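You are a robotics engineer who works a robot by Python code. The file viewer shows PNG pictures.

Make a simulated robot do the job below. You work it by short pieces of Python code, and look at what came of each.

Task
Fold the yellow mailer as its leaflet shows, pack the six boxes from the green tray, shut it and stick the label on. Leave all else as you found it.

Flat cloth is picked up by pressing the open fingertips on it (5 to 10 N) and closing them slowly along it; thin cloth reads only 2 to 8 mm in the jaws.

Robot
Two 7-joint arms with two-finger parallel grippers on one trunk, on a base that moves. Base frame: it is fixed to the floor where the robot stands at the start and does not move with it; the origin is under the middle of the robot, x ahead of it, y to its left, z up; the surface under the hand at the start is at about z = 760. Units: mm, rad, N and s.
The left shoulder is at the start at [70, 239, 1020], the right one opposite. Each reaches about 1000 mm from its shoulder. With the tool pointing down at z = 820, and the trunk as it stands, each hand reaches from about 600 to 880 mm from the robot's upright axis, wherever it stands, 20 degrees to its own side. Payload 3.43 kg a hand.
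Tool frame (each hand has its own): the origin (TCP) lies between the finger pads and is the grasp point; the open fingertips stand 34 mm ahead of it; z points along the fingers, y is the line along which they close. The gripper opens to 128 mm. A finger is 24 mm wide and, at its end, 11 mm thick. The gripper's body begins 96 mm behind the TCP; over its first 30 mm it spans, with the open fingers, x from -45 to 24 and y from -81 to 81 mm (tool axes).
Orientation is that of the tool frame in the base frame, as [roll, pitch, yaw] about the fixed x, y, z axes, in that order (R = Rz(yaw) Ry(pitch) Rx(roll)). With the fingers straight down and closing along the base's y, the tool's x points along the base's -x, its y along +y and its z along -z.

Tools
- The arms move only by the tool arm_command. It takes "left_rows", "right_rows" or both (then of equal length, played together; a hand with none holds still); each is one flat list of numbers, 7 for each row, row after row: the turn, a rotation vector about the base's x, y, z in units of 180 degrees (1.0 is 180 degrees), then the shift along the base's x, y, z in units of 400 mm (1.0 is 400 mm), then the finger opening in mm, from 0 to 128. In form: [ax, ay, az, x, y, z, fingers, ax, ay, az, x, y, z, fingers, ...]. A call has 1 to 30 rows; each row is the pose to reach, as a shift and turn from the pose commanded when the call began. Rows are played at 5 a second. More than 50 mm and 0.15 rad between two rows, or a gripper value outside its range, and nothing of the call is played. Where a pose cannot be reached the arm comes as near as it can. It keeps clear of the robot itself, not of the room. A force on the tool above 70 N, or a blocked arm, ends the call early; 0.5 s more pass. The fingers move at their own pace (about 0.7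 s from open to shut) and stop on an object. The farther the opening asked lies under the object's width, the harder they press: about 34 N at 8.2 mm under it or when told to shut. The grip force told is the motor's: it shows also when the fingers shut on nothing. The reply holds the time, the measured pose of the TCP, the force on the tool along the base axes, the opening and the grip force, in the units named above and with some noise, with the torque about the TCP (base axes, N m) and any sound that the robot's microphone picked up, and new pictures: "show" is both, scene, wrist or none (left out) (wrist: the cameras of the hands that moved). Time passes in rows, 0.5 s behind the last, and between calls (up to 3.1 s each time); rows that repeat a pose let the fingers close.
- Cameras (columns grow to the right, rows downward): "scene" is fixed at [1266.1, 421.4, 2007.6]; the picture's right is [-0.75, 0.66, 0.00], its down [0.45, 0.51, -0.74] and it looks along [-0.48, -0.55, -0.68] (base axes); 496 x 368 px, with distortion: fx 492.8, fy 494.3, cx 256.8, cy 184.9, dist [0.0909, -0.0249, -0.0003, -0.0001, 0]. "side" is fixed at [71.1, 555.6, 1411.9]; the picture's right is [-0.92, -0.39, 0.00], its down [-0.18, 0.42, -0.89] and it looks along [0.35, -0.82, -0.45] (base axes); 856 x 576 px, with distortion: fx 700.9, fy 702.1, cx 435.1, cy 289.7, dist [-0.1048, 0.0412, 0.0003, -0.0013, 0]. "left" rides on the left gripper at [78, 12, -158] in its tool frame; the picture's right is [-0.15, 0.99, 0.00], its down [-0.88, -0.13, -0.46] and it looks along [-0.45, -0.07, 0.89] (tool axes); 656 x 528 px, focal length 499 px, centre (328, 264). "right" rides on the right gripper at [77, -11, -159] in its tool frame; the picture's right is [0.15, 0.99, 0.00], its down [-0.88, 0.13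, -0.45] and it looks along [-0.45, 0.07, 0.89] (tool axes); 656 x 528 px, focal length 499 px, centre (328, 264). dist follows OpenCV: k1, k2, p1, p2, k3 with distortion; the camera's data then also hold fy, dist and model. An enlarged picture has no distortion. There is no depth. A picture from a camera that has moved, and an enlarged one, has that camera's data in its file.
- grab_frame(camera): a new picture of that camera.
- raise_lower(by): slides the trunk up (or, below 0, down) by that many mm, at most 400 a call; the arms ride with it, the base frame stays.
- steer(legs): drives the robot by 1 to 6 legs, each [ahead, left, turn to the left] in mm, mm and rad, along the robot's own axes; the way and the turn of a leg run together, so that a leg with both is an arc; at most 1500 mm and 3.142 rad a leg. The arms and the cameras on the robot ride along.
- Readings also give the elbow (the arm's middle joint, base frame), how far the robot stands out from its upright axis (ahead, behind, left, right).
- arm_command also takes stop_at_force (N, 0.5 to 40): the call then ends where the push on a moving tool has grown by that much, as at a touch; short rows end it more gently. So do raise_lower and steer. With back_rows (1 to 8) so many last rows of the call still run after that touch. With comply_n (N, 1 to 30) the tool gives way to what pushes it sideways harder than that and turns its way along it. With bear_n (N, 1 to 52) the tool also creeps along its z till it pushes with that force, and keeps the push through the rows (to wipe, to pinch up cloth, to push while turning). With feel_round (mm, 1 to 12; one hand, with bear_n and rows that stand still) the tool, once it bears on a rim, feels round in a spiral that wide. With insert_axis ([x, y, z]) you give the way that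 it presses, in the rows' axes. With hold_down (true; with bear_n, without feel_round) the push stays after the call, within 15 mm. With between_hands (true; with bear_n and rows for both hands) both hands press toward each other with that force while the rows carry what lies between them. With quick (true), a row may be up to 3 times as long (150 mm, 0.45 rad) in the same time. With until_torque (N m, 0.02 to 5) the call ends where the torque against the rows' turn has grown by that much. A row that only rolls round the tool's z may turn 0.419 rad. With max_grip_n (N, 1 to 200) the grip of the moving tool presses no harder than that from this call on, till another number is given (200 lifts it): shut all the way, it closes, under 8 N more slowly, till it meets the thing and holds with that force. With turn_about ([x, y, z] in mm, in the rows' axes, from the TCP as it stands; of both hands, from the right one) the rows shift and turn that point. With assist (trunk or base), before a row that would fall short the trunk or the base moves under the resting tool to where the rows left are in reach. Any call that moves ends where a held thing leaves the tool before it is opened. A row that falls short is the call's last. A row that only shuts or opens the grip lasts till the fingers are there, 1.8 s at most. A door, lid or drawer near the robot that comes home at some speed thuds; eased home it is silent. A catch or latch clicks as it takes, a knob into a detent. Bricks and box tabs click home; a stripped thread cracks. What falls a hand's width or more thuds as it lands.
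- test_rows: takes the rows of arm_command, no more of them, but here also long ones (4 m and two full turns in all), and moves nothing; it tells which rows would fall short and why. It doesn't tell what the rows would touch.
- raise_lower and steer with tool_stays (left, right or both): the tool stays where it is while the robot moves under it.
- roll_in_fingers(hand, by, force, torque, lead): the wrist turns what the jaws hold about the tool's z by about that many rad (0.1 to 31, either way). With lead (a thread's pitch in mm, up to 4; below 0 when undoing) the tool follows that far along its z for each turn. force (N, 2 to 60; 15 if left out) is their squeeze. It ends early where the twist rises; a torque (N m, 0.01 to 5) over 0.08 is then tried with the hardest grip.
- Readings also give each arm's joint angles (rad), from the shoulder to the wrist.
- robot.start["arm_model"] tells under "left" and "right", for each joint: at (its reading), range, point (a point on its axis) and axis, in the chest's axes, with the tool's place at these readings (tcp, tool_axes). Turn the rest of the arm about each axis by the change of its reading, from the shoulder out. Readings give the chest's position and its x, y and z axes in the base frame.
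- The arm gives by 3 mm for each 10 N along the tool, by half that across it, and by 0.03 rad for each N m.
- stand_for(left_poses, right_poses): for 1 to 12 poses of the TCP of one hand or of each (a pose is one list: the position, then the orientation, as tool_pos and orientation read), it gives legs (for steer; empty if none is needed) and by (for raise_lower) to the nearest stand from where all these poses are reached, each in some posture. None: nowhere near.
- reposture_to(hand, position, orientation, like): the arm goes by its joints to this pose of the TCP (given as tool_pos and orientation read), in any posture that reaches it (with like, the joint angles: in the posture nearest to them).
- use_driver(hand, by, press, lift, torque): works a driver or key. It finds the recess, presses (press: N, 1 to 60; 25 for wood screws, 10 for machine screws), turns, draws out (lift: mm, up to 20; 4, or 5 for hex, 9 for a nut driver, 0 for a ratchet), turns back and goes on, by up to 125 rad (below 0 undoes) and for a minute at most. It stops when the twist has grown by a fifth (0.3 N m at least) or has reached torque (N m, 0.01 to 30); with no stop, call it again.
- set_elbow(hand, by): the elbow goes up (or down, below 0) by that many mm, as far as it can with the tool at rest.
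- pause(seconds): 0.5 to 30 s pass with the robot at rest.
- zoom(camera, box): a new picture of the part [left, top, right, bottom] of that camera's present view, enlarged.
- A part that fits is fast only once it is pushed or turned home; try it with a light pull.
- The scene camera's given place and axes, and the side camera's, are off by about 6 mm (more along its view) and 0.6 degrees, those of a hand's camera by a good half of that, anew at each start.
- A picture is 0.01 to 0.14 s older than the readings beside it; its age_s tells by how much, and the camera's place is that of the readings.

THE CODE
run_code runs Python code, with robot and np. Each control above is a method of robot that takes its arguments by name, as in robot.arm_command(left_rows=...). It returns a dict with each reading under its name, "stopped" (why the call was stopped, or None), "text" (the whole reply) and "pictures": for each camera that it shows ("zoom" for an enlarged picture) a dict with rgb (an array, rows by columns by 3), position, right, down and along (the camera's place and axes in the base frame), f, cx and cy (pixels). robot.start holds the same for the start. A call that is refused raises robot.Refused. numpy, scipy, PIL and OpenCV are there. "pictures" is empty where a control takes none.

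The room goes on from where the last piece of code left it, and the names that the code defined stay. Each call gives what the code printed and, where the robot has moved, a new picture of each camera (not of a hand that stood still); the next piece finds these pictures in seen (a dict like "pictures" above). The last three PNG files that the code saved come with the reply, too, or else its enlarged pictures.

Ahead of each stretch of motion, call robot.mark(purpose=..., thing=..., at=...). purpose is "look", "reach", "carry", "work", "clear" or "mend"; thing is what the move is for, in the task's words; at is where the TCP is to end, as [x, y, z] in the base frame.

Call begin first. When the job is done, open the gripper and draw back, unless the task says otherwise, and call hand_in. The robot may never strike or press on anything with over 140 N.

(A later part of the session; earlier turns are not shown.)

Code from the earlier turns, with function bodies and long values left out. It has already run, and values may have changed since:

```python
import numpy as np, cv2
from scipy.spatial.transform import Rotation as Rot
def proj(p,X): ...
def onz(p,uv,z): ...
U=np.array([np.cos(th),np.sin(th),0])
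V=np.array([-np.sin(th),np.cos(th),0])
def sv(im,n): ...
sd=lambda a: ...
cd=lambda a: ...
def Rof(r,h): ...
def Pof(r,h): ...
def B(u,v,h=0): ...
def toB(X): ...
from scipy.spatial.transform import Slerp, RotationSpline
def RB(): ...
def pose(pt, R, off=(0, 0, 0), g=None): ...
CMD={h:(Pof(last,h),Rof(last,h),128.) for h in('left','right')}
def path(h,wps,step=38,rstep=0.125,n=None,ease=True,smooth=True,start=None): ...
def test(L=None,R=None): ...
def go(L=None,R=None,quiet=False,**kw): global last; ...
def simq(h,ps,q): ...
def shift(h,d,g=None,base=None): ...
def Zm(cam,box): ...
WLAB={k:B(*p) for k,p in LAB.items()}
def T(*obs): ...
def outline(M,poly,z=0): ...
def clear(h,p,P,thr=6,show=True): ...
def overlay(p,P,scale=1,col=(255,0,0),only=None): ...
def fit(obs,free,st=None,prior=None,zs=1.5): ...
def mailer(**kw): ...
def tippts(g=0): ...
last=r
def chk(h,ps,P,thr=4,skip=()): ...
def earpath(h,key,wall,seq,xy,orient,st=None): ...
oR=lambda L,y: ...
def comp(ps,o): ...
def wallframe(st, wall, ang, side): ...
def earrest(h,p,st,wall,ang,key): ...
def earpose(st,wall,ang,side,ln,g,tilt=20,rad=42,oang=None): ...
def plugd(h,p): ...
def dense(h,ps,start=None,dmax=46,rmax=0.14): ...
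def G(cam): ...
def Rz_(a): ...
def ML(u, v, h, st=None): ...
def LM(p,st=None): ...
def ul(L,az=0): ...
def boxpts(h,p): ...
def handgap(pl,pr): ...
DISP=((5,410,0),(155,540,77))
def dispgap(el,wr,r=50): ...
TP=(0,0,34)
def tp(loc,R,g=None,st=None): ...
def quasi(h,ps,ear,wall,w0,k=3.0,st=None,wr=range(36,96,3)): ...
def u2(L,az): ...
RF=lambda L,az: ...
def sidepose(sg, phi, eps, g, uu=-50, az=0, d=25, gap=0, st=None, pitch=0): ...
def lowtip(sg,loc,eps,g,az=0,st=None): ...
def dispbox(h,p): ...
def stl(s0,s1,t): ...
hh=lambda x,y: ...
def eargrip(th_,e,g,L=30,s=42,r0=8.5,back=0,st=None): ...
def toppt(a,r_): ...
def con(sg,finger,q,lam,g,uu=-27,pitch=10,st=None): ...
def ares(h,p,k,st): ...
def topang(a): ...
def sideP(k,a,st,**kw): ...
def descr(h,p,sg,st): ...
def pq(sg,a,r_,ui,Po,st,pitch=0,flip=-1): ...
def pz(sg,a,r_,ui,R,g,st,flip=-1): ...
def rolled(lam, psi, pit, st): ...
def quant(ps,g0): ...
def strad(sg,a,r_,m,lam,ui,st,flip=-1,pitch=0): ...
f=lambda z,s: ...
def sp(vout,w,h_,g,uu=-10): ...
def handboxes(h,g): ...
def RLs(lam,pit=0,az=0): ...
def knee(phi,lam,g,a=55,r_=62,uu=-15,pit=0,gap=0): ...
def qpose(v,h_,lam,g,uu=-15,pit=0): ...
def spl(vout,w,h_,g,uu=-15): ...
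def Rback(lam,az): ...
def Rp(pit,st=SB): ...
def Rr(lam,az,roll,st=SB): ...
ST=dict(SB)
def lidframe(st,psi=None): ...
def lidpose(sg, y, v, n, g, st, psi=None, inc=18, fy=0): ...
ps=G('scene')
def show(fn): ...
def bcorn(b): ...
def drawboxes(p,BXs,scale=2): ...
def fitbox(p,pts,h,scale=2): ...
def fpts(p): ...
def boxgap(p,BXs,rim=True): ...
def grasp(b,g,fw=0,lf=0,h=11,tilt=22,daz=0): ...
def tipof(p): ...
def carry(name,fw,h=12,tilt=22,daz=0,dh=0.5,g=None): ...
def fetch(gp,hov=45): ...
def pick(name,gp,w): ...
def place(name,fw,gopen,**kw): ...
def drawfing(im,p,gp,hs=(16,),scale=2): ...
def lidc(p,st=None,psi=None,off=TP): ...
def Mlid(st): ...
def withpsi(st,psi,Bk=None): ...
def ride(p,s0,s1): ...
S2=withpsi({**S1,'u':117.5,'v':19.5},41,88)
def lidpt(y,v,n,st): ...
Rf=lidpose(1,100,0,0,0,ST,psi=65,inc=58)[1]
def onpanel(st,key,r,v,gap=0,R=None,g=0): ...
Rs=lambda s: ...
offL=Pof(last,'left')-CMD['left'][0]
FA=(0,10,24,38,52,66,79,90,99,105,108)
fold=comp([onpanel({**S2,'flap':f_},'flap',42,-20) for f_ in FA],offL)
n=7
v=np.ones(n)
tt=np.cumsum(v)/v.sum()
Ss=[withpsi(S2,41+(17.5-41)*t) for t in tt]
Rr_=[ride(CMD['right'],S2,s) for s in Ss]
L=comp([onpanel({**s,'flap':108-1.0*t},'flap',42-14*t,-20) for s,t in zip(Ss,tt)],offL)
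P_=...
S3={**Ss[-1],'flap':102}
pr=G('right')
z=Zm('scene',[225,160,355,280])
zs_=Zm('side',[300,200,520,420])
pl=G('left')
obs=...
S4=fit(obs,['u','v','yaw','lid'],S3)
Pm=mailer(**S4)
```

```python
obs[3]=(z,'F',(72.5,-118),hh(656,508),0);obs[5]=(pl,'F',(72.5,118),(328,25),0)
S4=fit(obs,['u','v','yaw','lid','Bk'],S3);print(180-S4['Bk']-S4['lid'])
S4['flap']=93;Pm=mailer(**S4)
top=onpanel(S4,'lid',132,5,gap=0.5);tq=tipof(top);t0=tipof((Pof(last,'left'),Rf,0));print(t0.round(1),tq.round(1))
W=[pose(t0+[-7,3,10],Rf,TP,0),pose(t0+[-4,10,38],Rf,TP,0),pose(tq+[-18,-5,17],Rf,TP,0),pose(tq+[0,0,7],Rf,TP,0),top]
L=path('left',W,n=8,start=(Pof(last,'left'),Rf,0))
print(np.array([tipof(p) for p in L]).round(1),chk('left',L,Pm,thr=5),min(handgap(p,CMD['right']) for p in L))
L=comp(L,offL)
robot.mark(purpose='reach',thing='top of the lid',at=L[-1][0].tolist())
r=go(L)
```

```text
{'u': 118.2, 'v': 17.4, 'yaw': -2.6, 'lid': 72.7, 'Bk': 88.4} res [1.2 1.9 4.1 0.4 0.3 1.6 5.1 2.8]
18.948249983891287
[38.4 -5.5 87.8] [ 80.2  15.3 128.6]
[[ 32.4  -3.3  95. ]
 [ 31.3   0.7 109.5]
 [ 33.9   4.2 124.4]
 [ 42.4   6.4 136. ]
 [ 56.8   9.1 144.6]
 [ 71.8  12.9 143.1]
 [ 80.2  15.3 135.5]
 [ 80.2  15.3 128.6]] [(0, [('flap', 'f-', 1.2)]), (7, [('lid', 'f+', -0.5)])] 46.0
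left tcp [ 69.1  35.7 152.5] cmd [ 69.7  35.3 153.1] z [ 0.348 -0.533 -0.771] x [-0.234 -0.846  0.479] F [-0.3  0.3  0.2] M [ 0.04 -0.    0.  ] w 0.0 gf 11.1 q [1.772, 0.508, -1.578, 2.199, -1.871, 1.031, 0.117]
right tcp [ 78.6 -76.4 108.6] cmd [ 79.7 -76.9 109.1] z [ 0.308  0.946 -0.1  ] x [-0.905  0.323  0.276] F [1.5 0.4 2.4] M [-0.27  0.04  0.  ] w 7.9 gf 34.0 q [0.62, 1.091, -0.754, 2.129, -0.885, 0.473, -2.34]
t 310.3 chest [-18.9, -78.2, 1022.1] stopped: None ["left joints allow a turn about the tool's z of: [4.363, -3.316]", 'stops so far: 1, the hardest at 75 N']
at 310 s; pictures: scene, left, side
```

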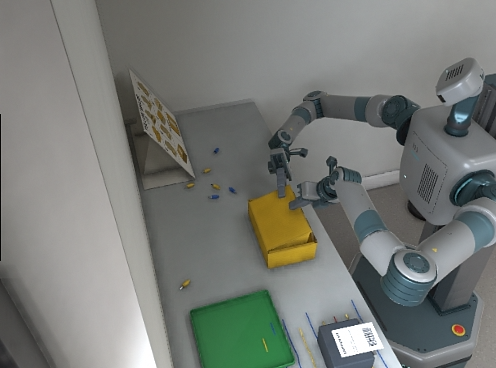

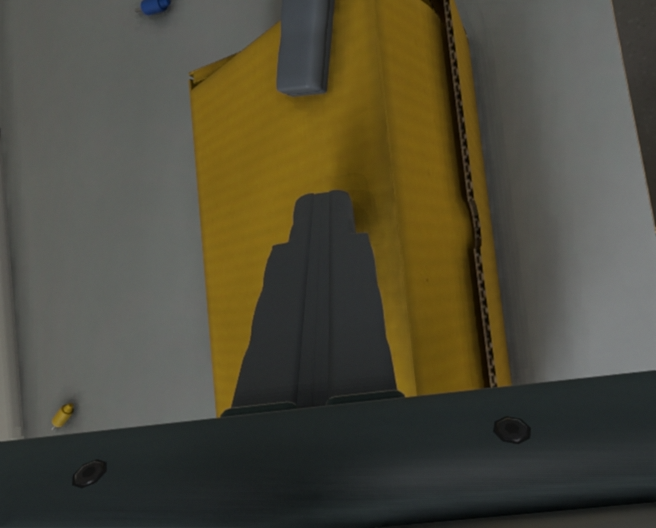

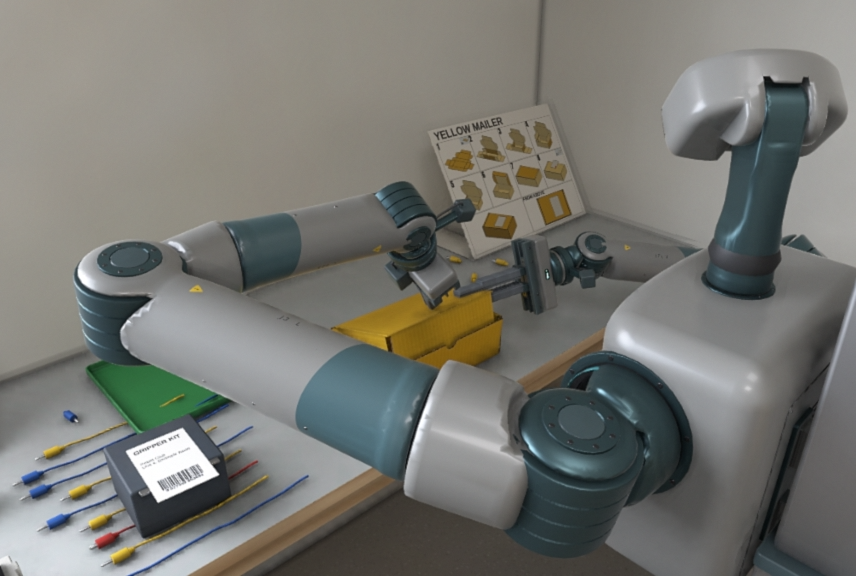

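```python
P0,R0,_=CMD['right'];up=B(0,0,1.5)-B(0,0,0);zz=R0[:,2]
outp=[(P0+up-zz*d,R0,18) for d in(7,20,36,52,68,84,96,102)]
robot.mark(purpose='clear',thing='lid of the yellow mailer (right hand lets go)',at=outp[-1][0].tolist())
r=go(R=[(P0+up,R0,18)],quiet=True);print(r['right_grip_width'],r['right_grip_force'],r['right_contact_force'],r['left_contact_force']);assert r['right_grip_width']>16
print(plugd('right',outp[-1]))
r=go(R=outp)
sv(G('right')['rgb'],'a.png');z=Zm('scene',[225,160,355,280]);sv(z['rgb'],'b.png')
```

```text
18.3 0.9 [-0.8, 0.0, -0.9] [1.2, -0.3, 3.3]
158.4
left tcp [ 69.5  34.3 153.8] cmd [ 69.7  35.3 153.1] z [ 0.349 -0.534 -0.77 ] x [-0.233 -0.846  0.48 ] F [0.3 0.6 2.5] M [-0.03 -0.   -0.01] w 0.0 gf 10.9 q [1.772, 0.51, -1.576, 2.199, -1.869, 1.031, 0.117]
right tcp [  48.8 -173.7  119. ] cmd [  48.2 -173.5  119.6] z [ 0.31   0.946 -0.091] x [-0.906  0.323  0.273] F [-0.   0.1 -0.3] M [0.05 0.01 0.06] w 18.1 gf 0.1 q [0.276, 1.265, -0.398, 2.087, -0.524, 0.654, -2.667]
t 313.3 chest [-19.6, -78.6, 1021.7] stopped: None ["right joints allow a turn about the tool's z of: [6.283, -0.873]", 'stops so far: 1, the hardest at 75 N']
at 313 s; pictures: scene, right, side, a.png, b.png
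```

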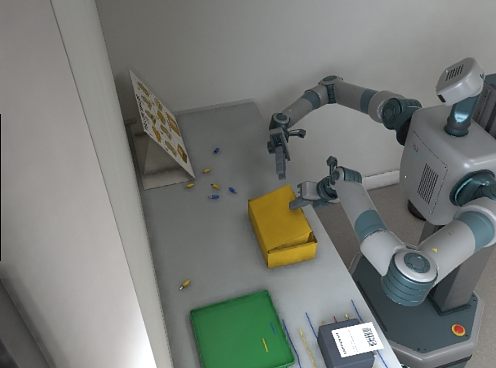

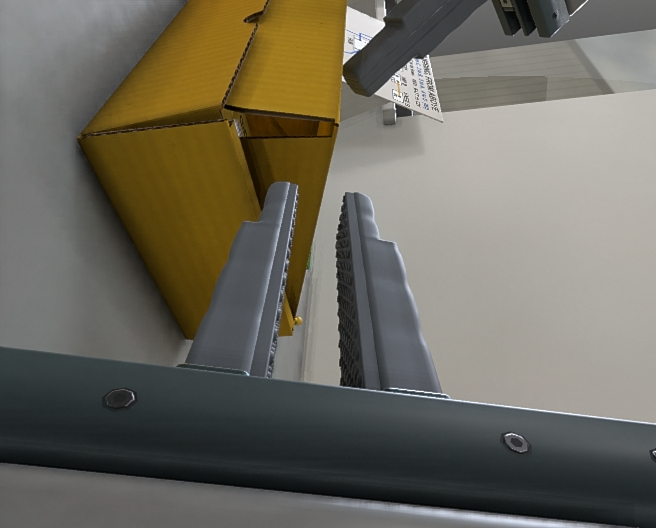

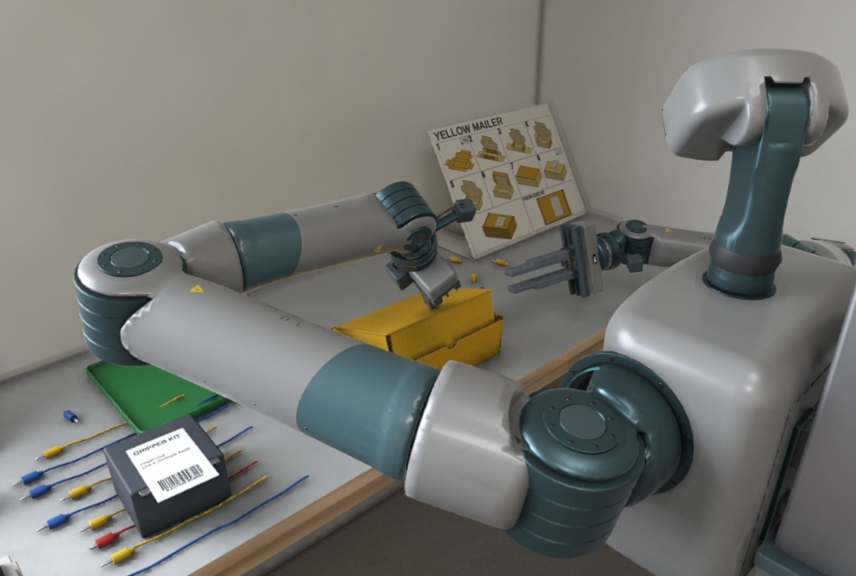

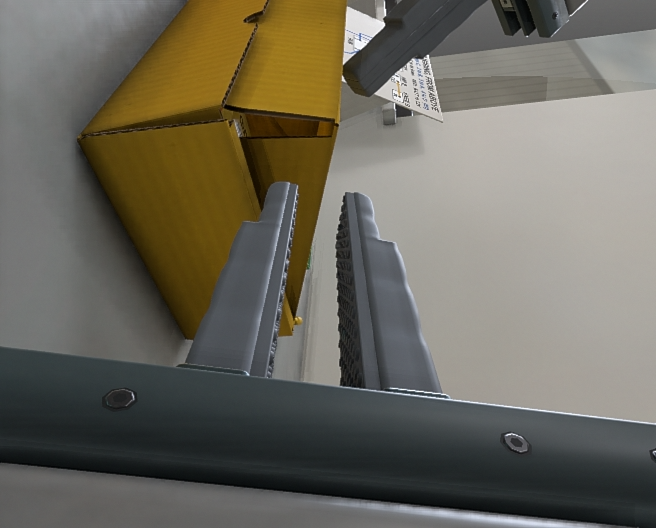

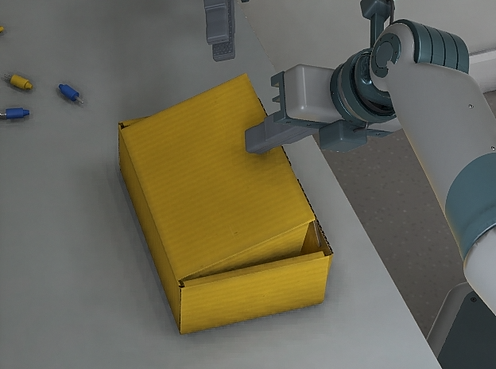

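```python
S5=withpsi({**S4,'dR':104,'yaw':-1.5,'u':117.5,'v':18.0},18.5)
base=onpanel(S5,'lid',132,5)
L=[(CMD['left'][0]+onpanel(withpsi(S5,p_),'lid',132,5)[0]-base[0],Rf,0) for p_ in(15,11,7,4,1.5,-0.5,-2,-3.5)]
print(np.array([tipof(p) for p in L]).round(1))
robot.mark(purpose='work',thing='press the lid shut',at=L[-2][0].tolist())
r=go(L,stop_at_force=8)
pr=G('right');sv(cv2.resize(pr['rgb'],None,fx=2,fy=2,interpolation=cv2.INTER_CUBIC),'a.png');z=Zm('scene',[225,160,355,280]);sv(cv2.resize(z['rgb'],None,fx=2,fy=2,interpolation=cv2.INTER_CUBIC),'b.png')
```

```text
[[ 79.1  17.2 119.3]
 [ 76.8  17.2 110.3]
 [ 75.2  17.2 101.3]
 [ 74.4  17.2  94.4]
 [ 74.   17.2  88.7]
 [ 73.8  17.2  84. ]
 [ 73.7  17.2  80.6]
 [ 73.8  17.2  77.1]]
left tcp [ 60.7  35.5 106.1] cmd [ 61.9  35.4 103.3] z [ 0.351 -0.535 -0.768] x [-0.234 -0.845  0.481] F [0.4 1.9 8.1] M [-0.04 -0.07  0.  ] w 0.0 gf 10.7 q [1.693, 0.508, -1.625, 2.243, -2.012, 1.023, 0.18]
right tcp [  48.5 -173.5  119.5] cmd [  48.2 -173.5  119.6] z [ 0.309  0.947 -0.088] x [-0.907  0.321  0.273] F [-0.7  0.3  0. ] M [ 0.    0.02 -0.05] w 18.1 gf 0.0 q [0.278, 1.267, -0.398, 2.087, -0.522, 0.656, -2.665]
t 315.9 chest [-19.1, -79.2, 1019.8] stopped: None ["left joints allow a turn about the tool's z of: [4.363, -3.316]", 'stops so far: 1, the hardest at 75 N']
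at 316 s; pictures: scene, left, side, a.png, b.png
```

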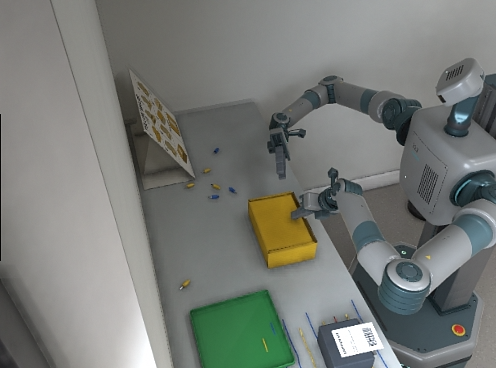

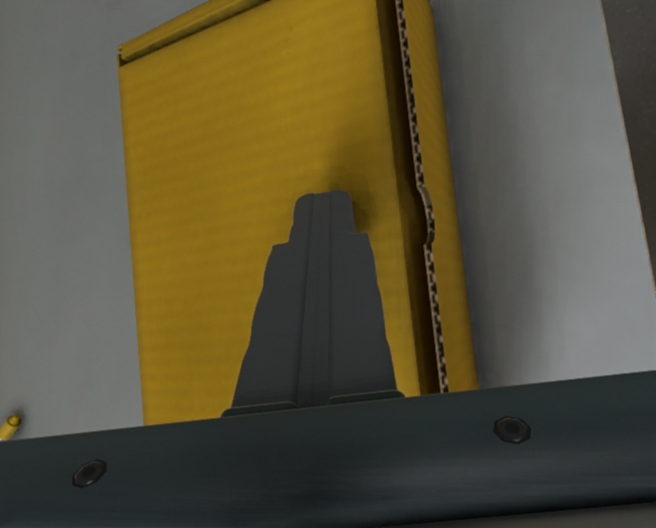

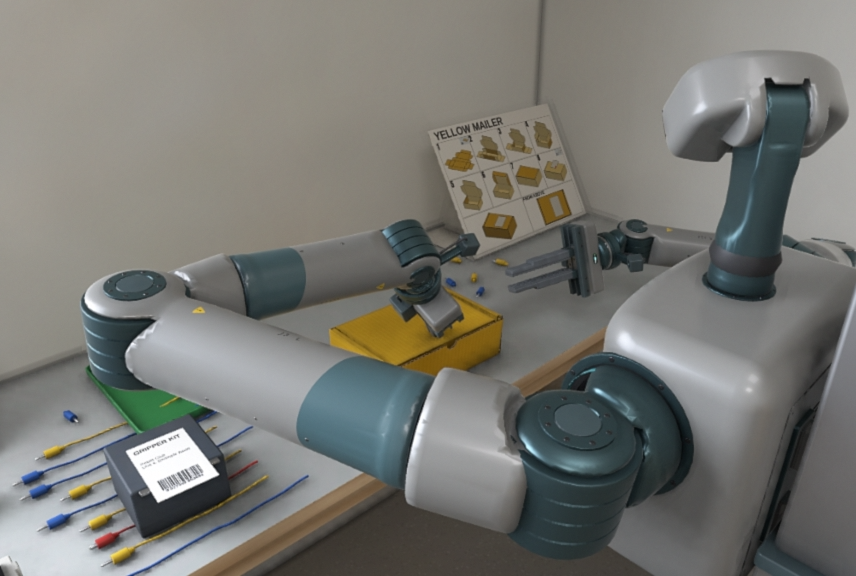

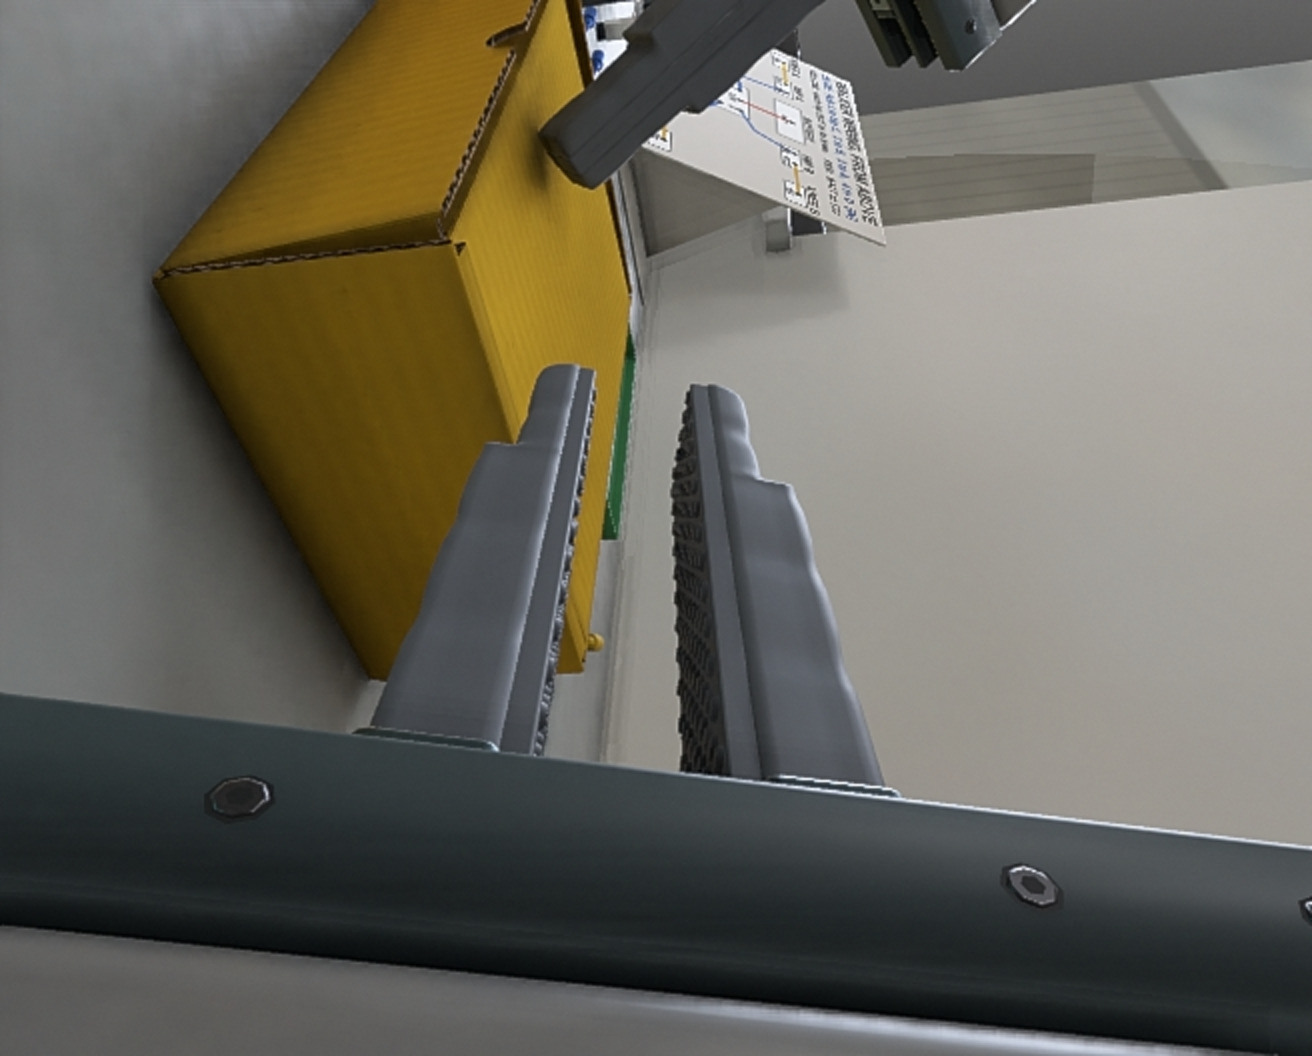

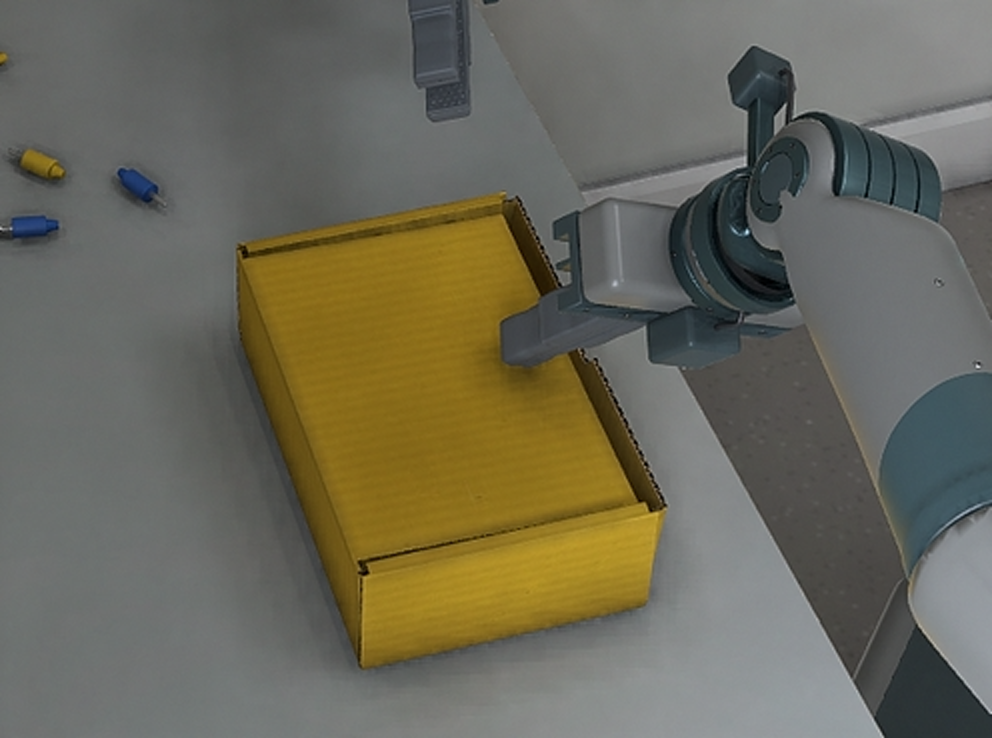

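```python
L=[shift('left',d) for d in((0,0,5),(0,0,12),(-2,4,24),(-6,12,38),(-9,18,46))]
robot.mark(purpose='clear',thing='lid of the yellow mailer',at=L[-1][0].tolist())
r=go(L)
pr=G('right');sv(cv2.resize(pr['rgb'],None,fx=2,fy=2,interpolation=cv2.INTER_CUBIC),'a.png');z=Zm('scene',[225,160,355,280]);sv(cv2.resize(z['rgb'],None,fx=2,fy=2,interpolation=cv2.INTER_CUBIC),'b.png')
```

```text
left tcp [ 51.4  53.  148.5] cmd [ 52.9  53.4 149.3] z [ 0.347 -0.533 -0.772] x [-0.235 -0.846  0.479] F [0.8 0.4 0.1] M [-0.01  0.01 -0.01] w 0.0 gf 11.7 q [1.766, 0.555, -1.569, 2.276, -1.885, 1.047, 0.147]
right tcp [  48.9 -173.8  119.1] cmd [  48.2 -173.5  119.6] z [ 0.309  0.947 -0.088] x [-0.907  0.321  0.273] F [0.4 0.5 0.2] M [ 0.02 -0.01  0.01] w 18.1 gf 0.0 q [0.278, 1.267, -0.398, 2.087, -0.522, 0.656, -2.665]
t 317.5 chest [-18.7, -79.6, 1019.6] stopped: None ["left joints allow a turn about the tool's z of: [4.363, -2.967]", 'stops so far: 1, the hardest at 75 N']
at 318 s; pictures: scene, left, side, a.png, b.png
```

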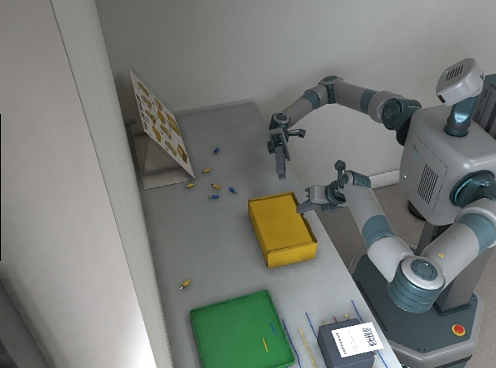

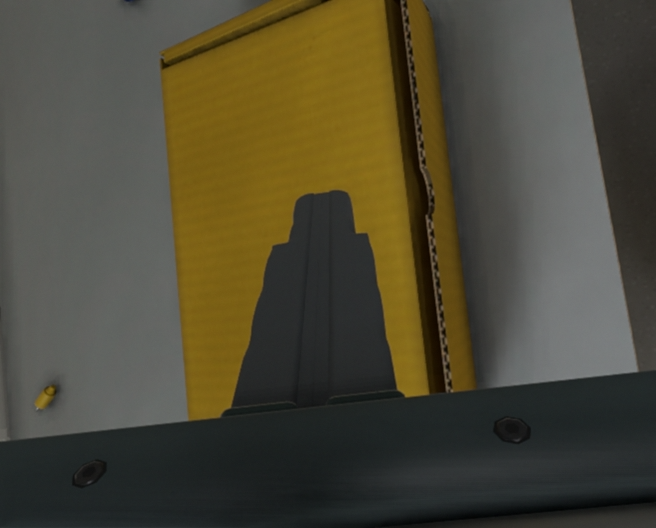

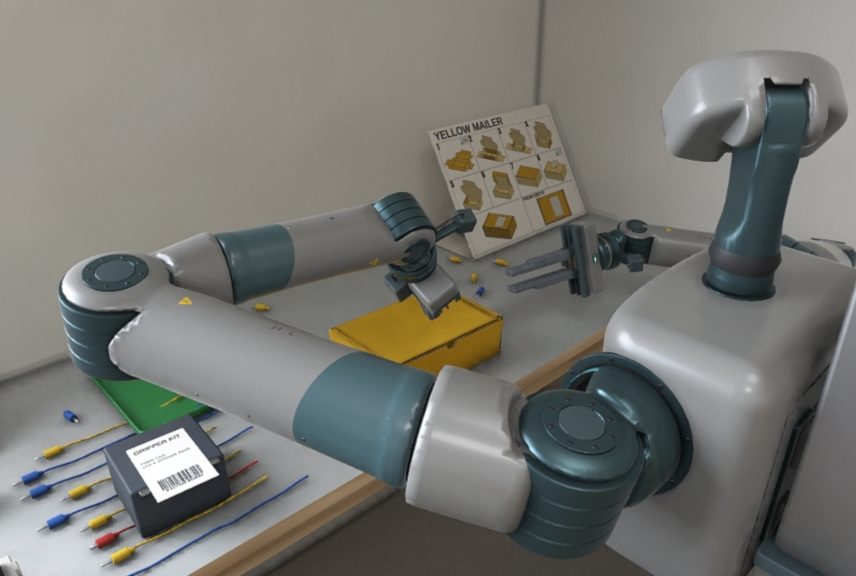

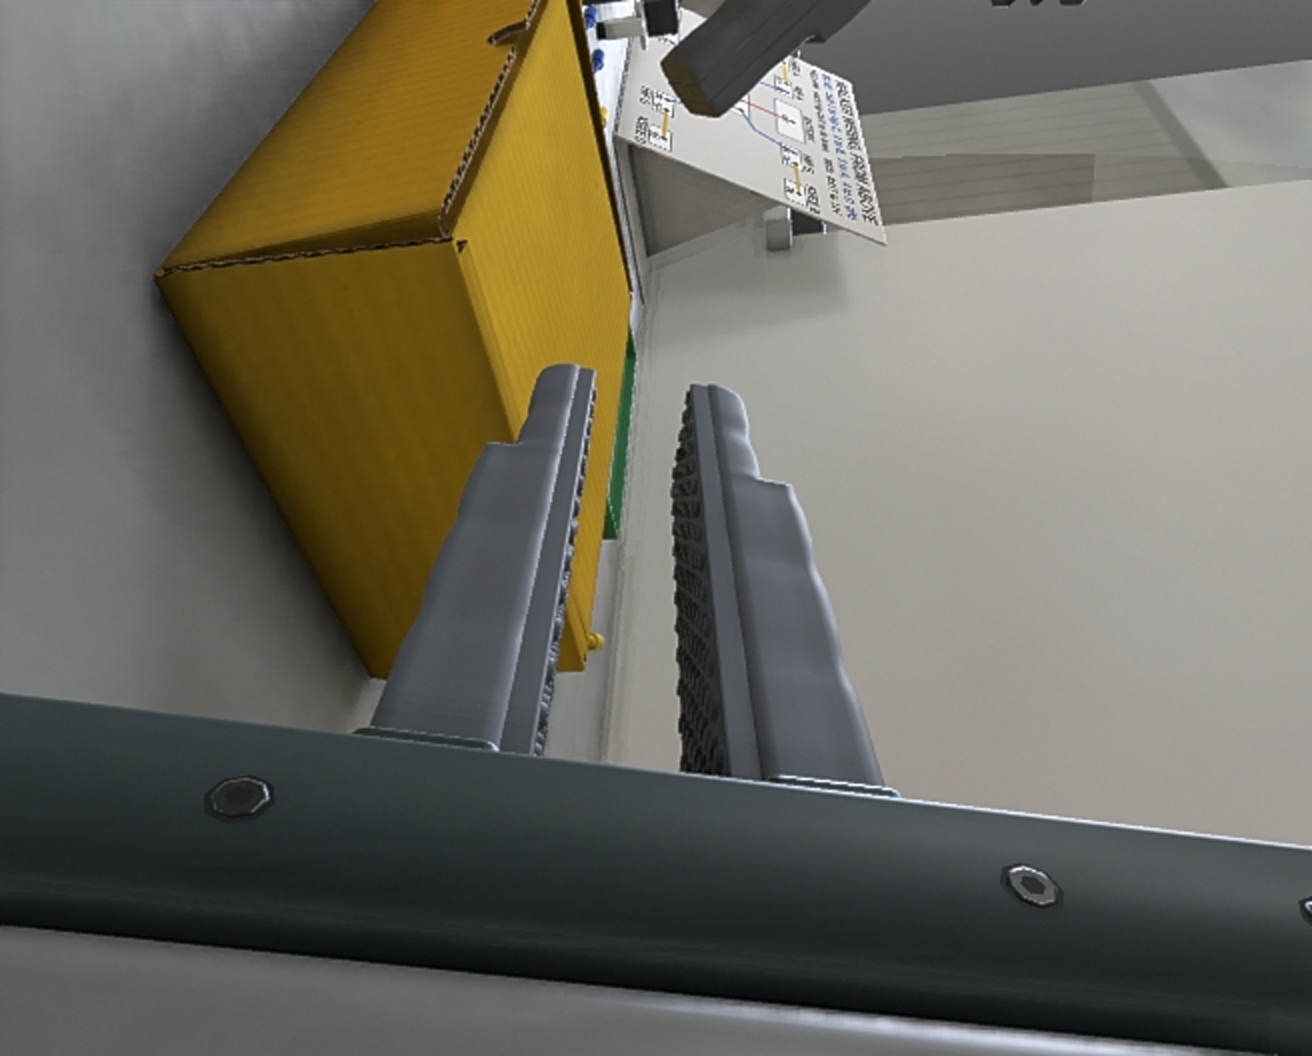

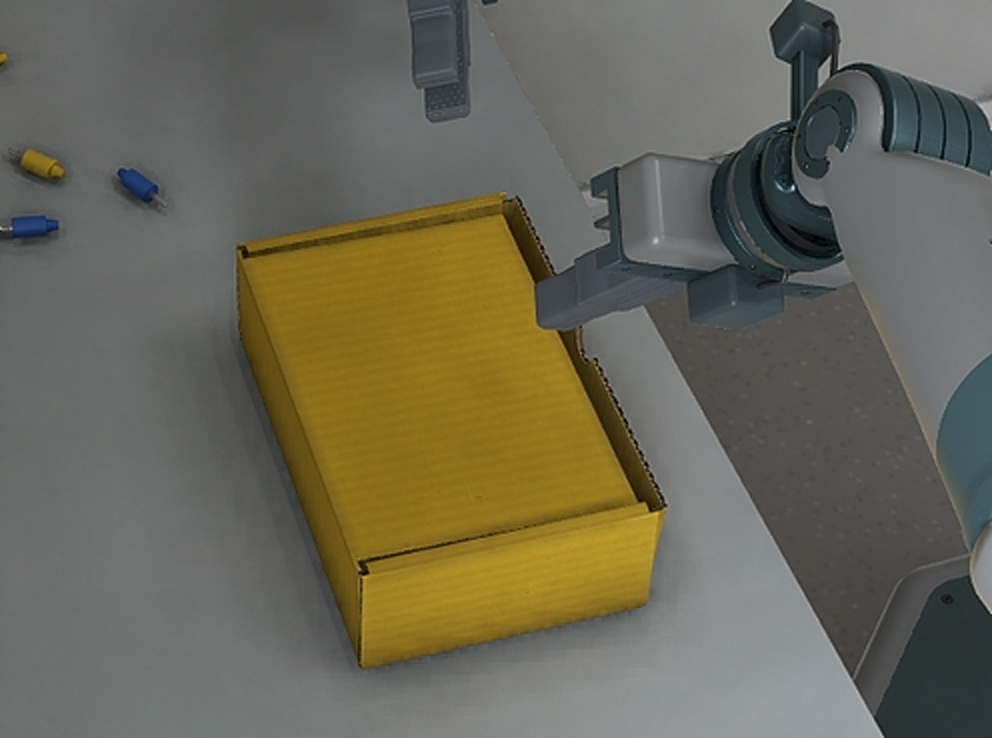

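```python
zd=Zm('side',[95,405,245,545]);sv(cv2.resize(zd['rgb'],None,fx=1.5,fy=1.5,interpolation=cv2.INTER_CUBIC),'a.png')
zl=Zm('side',[480,140,600,250]);sv(cv2.resize(f(zl,(856,575)),None,fx=1.5,fy=1.5,interpolation=cv2.INTER_CUBIC),'b.png')
zc=Zm('scene',[310,305,400,368]);sv(cv2.resize(zc['rgb'],None,fx=2,fy=2,interpolation=cv2.INTER_CUBIC),'c.png')
print([toB(x).round(1) for x in WLAB],DISP)
print({k:v for k,v in last.items() if 'stands' in k or 'robot' in k})
am=robot.start['arm_model']['left'];print(am)
```

```text
Traceback (most recent call last):
  File "code191", line 4, in <module>
    print([toB(x).round(1) for x in WLAB],DISP)
           ~~~^^^
  File "code11", line 9, in toB
    def toB(X): X=np.asarray(X,float);d=X-C0;return np.array([d@U,d@V,X[2]-ZT])
                  ~~~~~~~~~~^^^^^^^^^
ValueError: could not convert string to float: 'far right'
at 318 s; pictures: a.png, b.png, c.png
```

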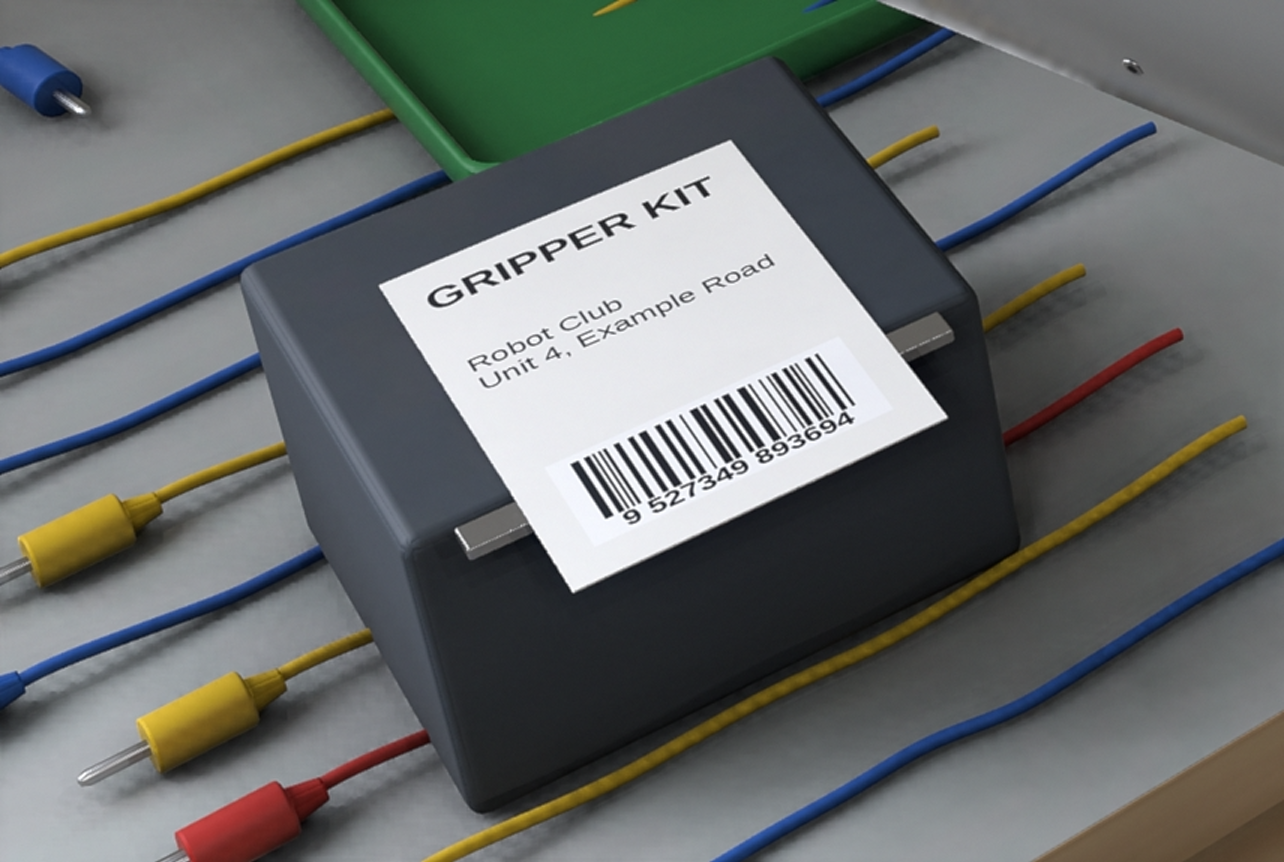

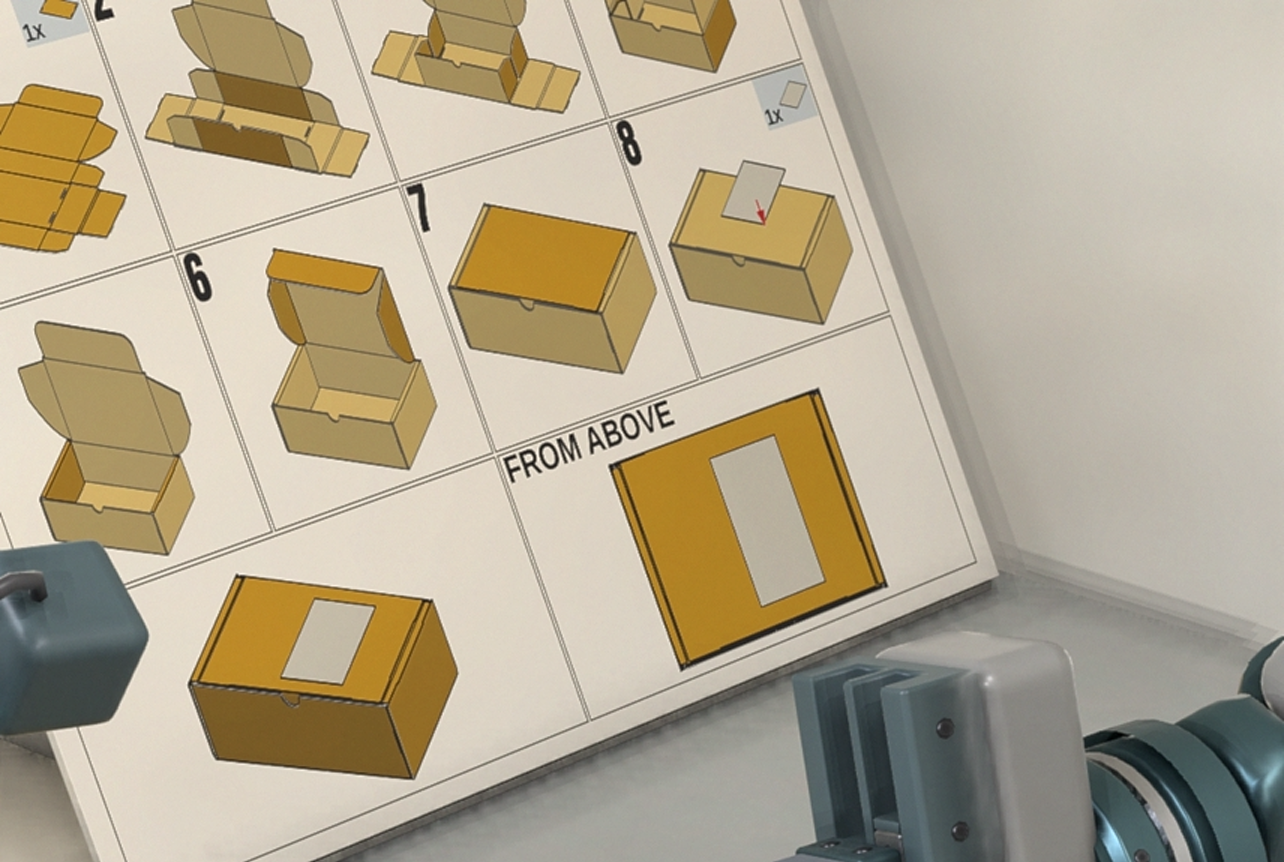

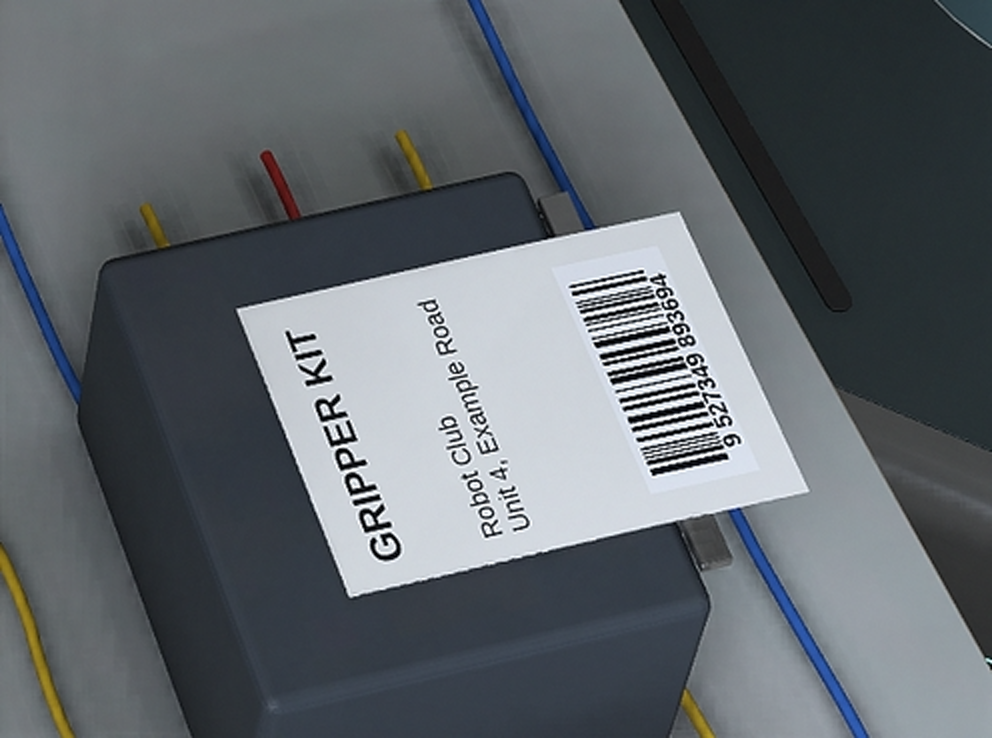

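```python
h15=lambda x,y:((x+.5)/1.5-.5,(y+.5)/1.5-.5)
LB={}
for k,a,b in(('nl',(574,593),(808,491)),('nr',(947,417),(680,211)),('fl',(379,284),(350,597)),('fr',(733,141),(236,309)),('barl',(470,551),(732,563)),('barr',(954,332),(567,192))):
    print(k,end=' ');LB[k]=T((zd,h15(*a)),(zc,hh(*b)))
print({k:toB(x).round(1) for k,x in WLAB.items()},DISP)
Hh=cv2.getPerspectiveTransform(np.float32([(610,465),(819,389),(887,586),(682,669)]),np.float32([(77,121),(77,-121),(-77,-121),(-77,121)]))
print(cv2.perspectiveTransform(np.float32([[(710,459),(774,435),(825,580),(762,607)]]),Hh).round(1))
print({k:v for k,v in last.items() if 'stands' in k or 'robot' in k})
am=robot.start['arm_model']['left'];print(str(am)[:1500])
```

```text
nl [ 12.2 517.1  74.8] [1.3, 1.3]
nr [  7.  441.7  75.5] [1.3, 1.3]
fl [125.3 509.6  75.6] [0.7, 0.7]
fr [120.3 433.5  75. ] [0.7, 0.7]
barl [ 37.2 527.3  74.2] [0.8, 0.8]
barr [ 30.4 428.   74.5] [1.1, 1.1]
{'far right': array([120.2, 433.7,  75.3]), 'far left': array([125.5, 509.3,  75.5]), 'near right': array([  6.7, 441.6,  74.9]), 'near left': array([ 12.3, 517.3,  75.2]), 'disp far left top': array([152.6, 527.2,  72.6]), 'disp near left top': array([ 47.1, 534.3,  73.1]), 'bar left': array([ 41.1, 527.2,  75.5])} ((5, 410, 0), (155, 540, 77))
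[[[ 56.5  18.3]
  [ 56.7 -56.6]
  [-55.8 -57.2]
  [-57.   18.1]]]
{'robot x, y, heading': [-19.5, -77.9, -0.406], 'stands out': [543.0, 299.0, 502.0, 729.0]}
{'at': [1.66365, 0.08709, -1.30568, 1.6811, -1.4474, 1.82963, -1.51896], 'range': [[-1.15192, 2.96706], [-0.40143, 2.56563], [-2.56563, 2.56563], [0.03491, 2.51327], [-2.86234, 2.86234], [-2.00713, 2.00713], [-3.00197, 3.00197]], 'point': [[66.9, 165.5, 0.2], [66.9, 241.6, 0.0], [194.4, 252.9, 12.3], [493.7, 247.7, 49.6], [520.6, 143.1, 81.6], [508.9, -77.6, 140.8], [509.2, -77.8, 85.8]], 'axis': [[0.0, -1.0, 0.0022], [-0.0956, 0.0021, 0.9954], [-0.9916, -0.0872, -0.0951], [0.115, -0.2631, -0.9579], [0.051, 0.9646, -0.2588], [0.9987, -0.0513, 0.0056], [-0.0054, 0.0032, 1.0]], 'slides': [False, False, False, False, False, False, False], 'tcp': [510.2, -78.4, -95.2], 'tool_axes': [[-1.0, -0.0005, -0.0054], [-0.0005, 1.0, -0.0032], [0.0054, -0.0032, -1.0]]}
at 318 s; pictures: none, as the robot has not moved
```

```python
z=Zm('scene',[330,100,496,368]);im=f(z,(992,736))
hF=-B(0,0,0)[2]
for du in(0,-170):
    pts=[B(-458.5+du-299,78.6+dv,hF) for dv in(-280,0,280)]
    print([proj(ps,x).round() for x in pts])
sv(im,'a.png')
def Rlab(al,az):
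    return RB()@Rz_(az)@np.array([[0,-sd(al),cd(al)],[-1,0,0],[0,-cd(al),-sd(al)]])
print((RB().T@Rlab(11,0)).round(2),np.linalg.det(Rlab(11,0)))
pk=pose((28.5,478.1,75.1),Rlab(0,-4),TP,14);pre=pose((-25,481.8,75.1),Rlab(0,-4),TP,14)
plc=pose((79,-1,93),Rlab(11,-1),TP,0);wd=pose((20,0,108),Rlab(11,-1),TP,8)
Rp_=lidpose(-1,100,0,0,0,ST,psi=65,inc=62)[1];print((RB().T@Rp_).round(2))
for du in(-130,-170,-210):
    sh=lambda p:(p[0]-U*du,p[1],p[2])
    L=path('left',[sh(pose((-45,300,135),Rlab(20,-20),TP,14)),sh(pre),sh(pk)])
    L+=path('left',[sh(pose((0,440,125),Rlab(0,-4),TP,0)),sh(pose((50,100,140),Rlab(6,-2),TP,0)),sh(plc),sh(wd)],start=L[-1])
    out=simq('left',L,last['left_joint angles']);print(du,max(x[1] for x in out),np.array([x[0] for x in out]).min(0),np.array([x[0] for x in out]).max(0),out[-1][2:])
```

```text
[array([424., 267.]), array([457., 314.]), array([498., 370.])]
[array([453., 259.]), array([489., 305.]), array([532., 360.])]
[[ 0.   -0.19  0.98]
 [-1.    0.    0.  ]
 [ 0.   -0.98 -0.19]] 1.0000000000000002
[[-0.18  0.91  0.38]
 [ 0.89 -0.01  0.46]
 [ 0.43  0.42 -0.8 ]]
-130 83.7 [-0.29 -0.35 -1.72  2.05 -2.81  0.65 -2.16] [ 1.78  1.37  0.38  2.46 -1.95  1.14  0.15] (array([-379.,  164., -140.]), array([-90., 159.,  35.]))
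-170 79.4 [-0.15 -0.35 -1.67  1.94 -2.81  0.65 -2.13] [ 1.77  1.26  0.34  2.46 -1.94  1.25  0.13] (array([-330.,  165., -136.]), array([-45., 160.,  45.]))
-210 74.9 [-0.03 -0.35 -1.64  1.82 -2.81  0.63 -2.17] [ 1.77  1.18  0.43  2.46 -1.93  1.28  0.12] (array([-287.,  167., -128.]), array([ -1., 158.,  53.]))
at 318 s; pictures: a.png
```

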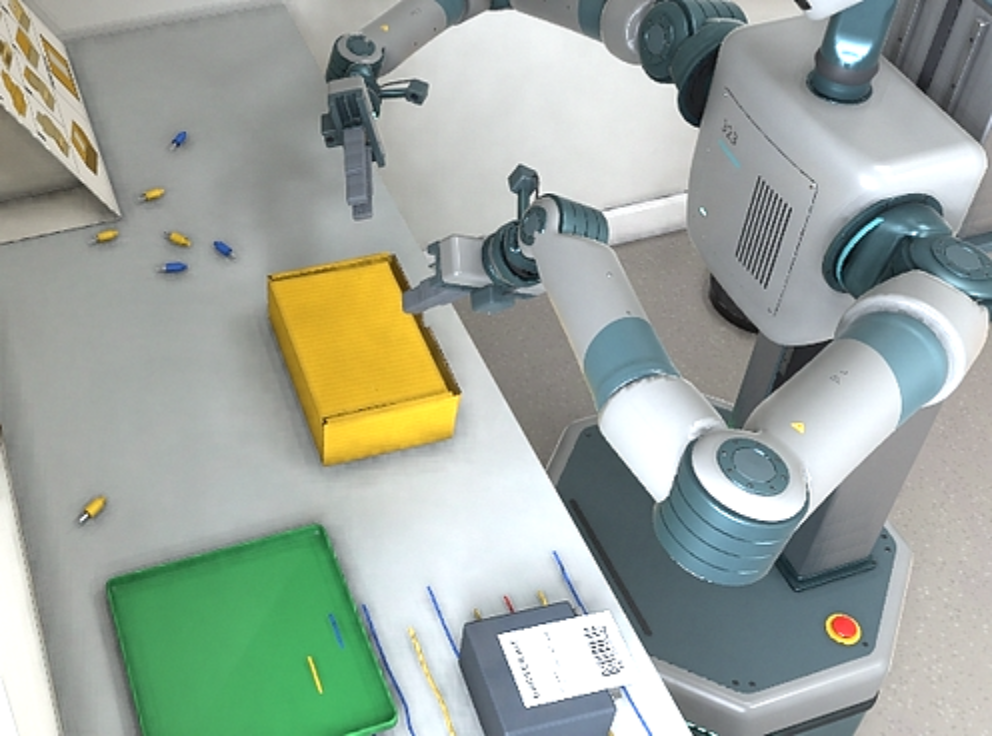

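```python
print(toB(onz(z,hh(735,325),0)).round())
for du,dv in((-150,0),(-200,0),(-200,-60),(-250,0)):
    sh=lambda p:(p[0]-U*du-V*dv,p[1],p[2])
    cur=CMD['left'];t0=tipof(cur)+[du,dv,0]
    W=[sh(pose((-75,280,115),Slerp([0,1],Rot.from_matrix([cur[1],pre[1]]))([.55]).as_matrix()[0],TP,14)),sh(pre),sh(pk),sh(pose((0,440,125),Rlab(0,-4),TP,0)),sh(pose((50,200,140),Rlab(6,-2),TP,0)),sh(pose((70,50,130),Rlab(10,-2),TP,0)),sh(plc),sh(wd)]
    print(du,dv,end=' ');_=test(W)
from scipy.spatial.transform import Rotation as Rot
def asP(p): return [*map(float,p[0]),*map(float,Rot.from_matrix(p[1]).as_euler('xyz'))]
prs=pose((165,-2,76),Rp_,TP,0)
r_=robot.stand_for(left_poses=[asP(p) for p in(pre,pk,plc,wd)],right_poses=[asP(prs)]);print(r_['text'])
```

```text
[-906. -512. -760.]
-150 0 left hand would fall short: row 1, 2, 3, 4, 5, 6 (row 1: joint 4 at its end (1 is at the shoulder); short by 139.0 mm and 0.401 rad; another posture of the arm reaches the last pose; with assist the robot looks for a place from which the rows are in reach)
-200 0 left hand would fall short: row 1, 2, 3, 5, 6, 7, 8 (row 1: joint 4 at its end (1 is at the shoulder); short by 93.0 mm and 0.279 rad; another posture of the arm reaches the last pose; with assist the robot looks for a place from which the rows are in reach)
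-200 -60 left hand would fall short: row 1, 2, 5, 6, 7, 8 (row 1: joint 4 at its end (1 is at the shoulder); short by 116.0 mm and 0.262 rad; another posture of the arm reaches the last pose; with assist the robot looks for a place from which the rows are in reach)
-250 0 left hand would fall short: row 5, 6, 7, 8 (row 5: the arm would meet the robot's body; short by 158.0 mm and 0.07 rad; another posture of the arm reaches the last pose; with assist the robot looks for a place from which the rows are in reach)
legs: [[-75.0, 0.0, 0.0]]
by: 0.0
at 318 s; pictures: scene, side
```

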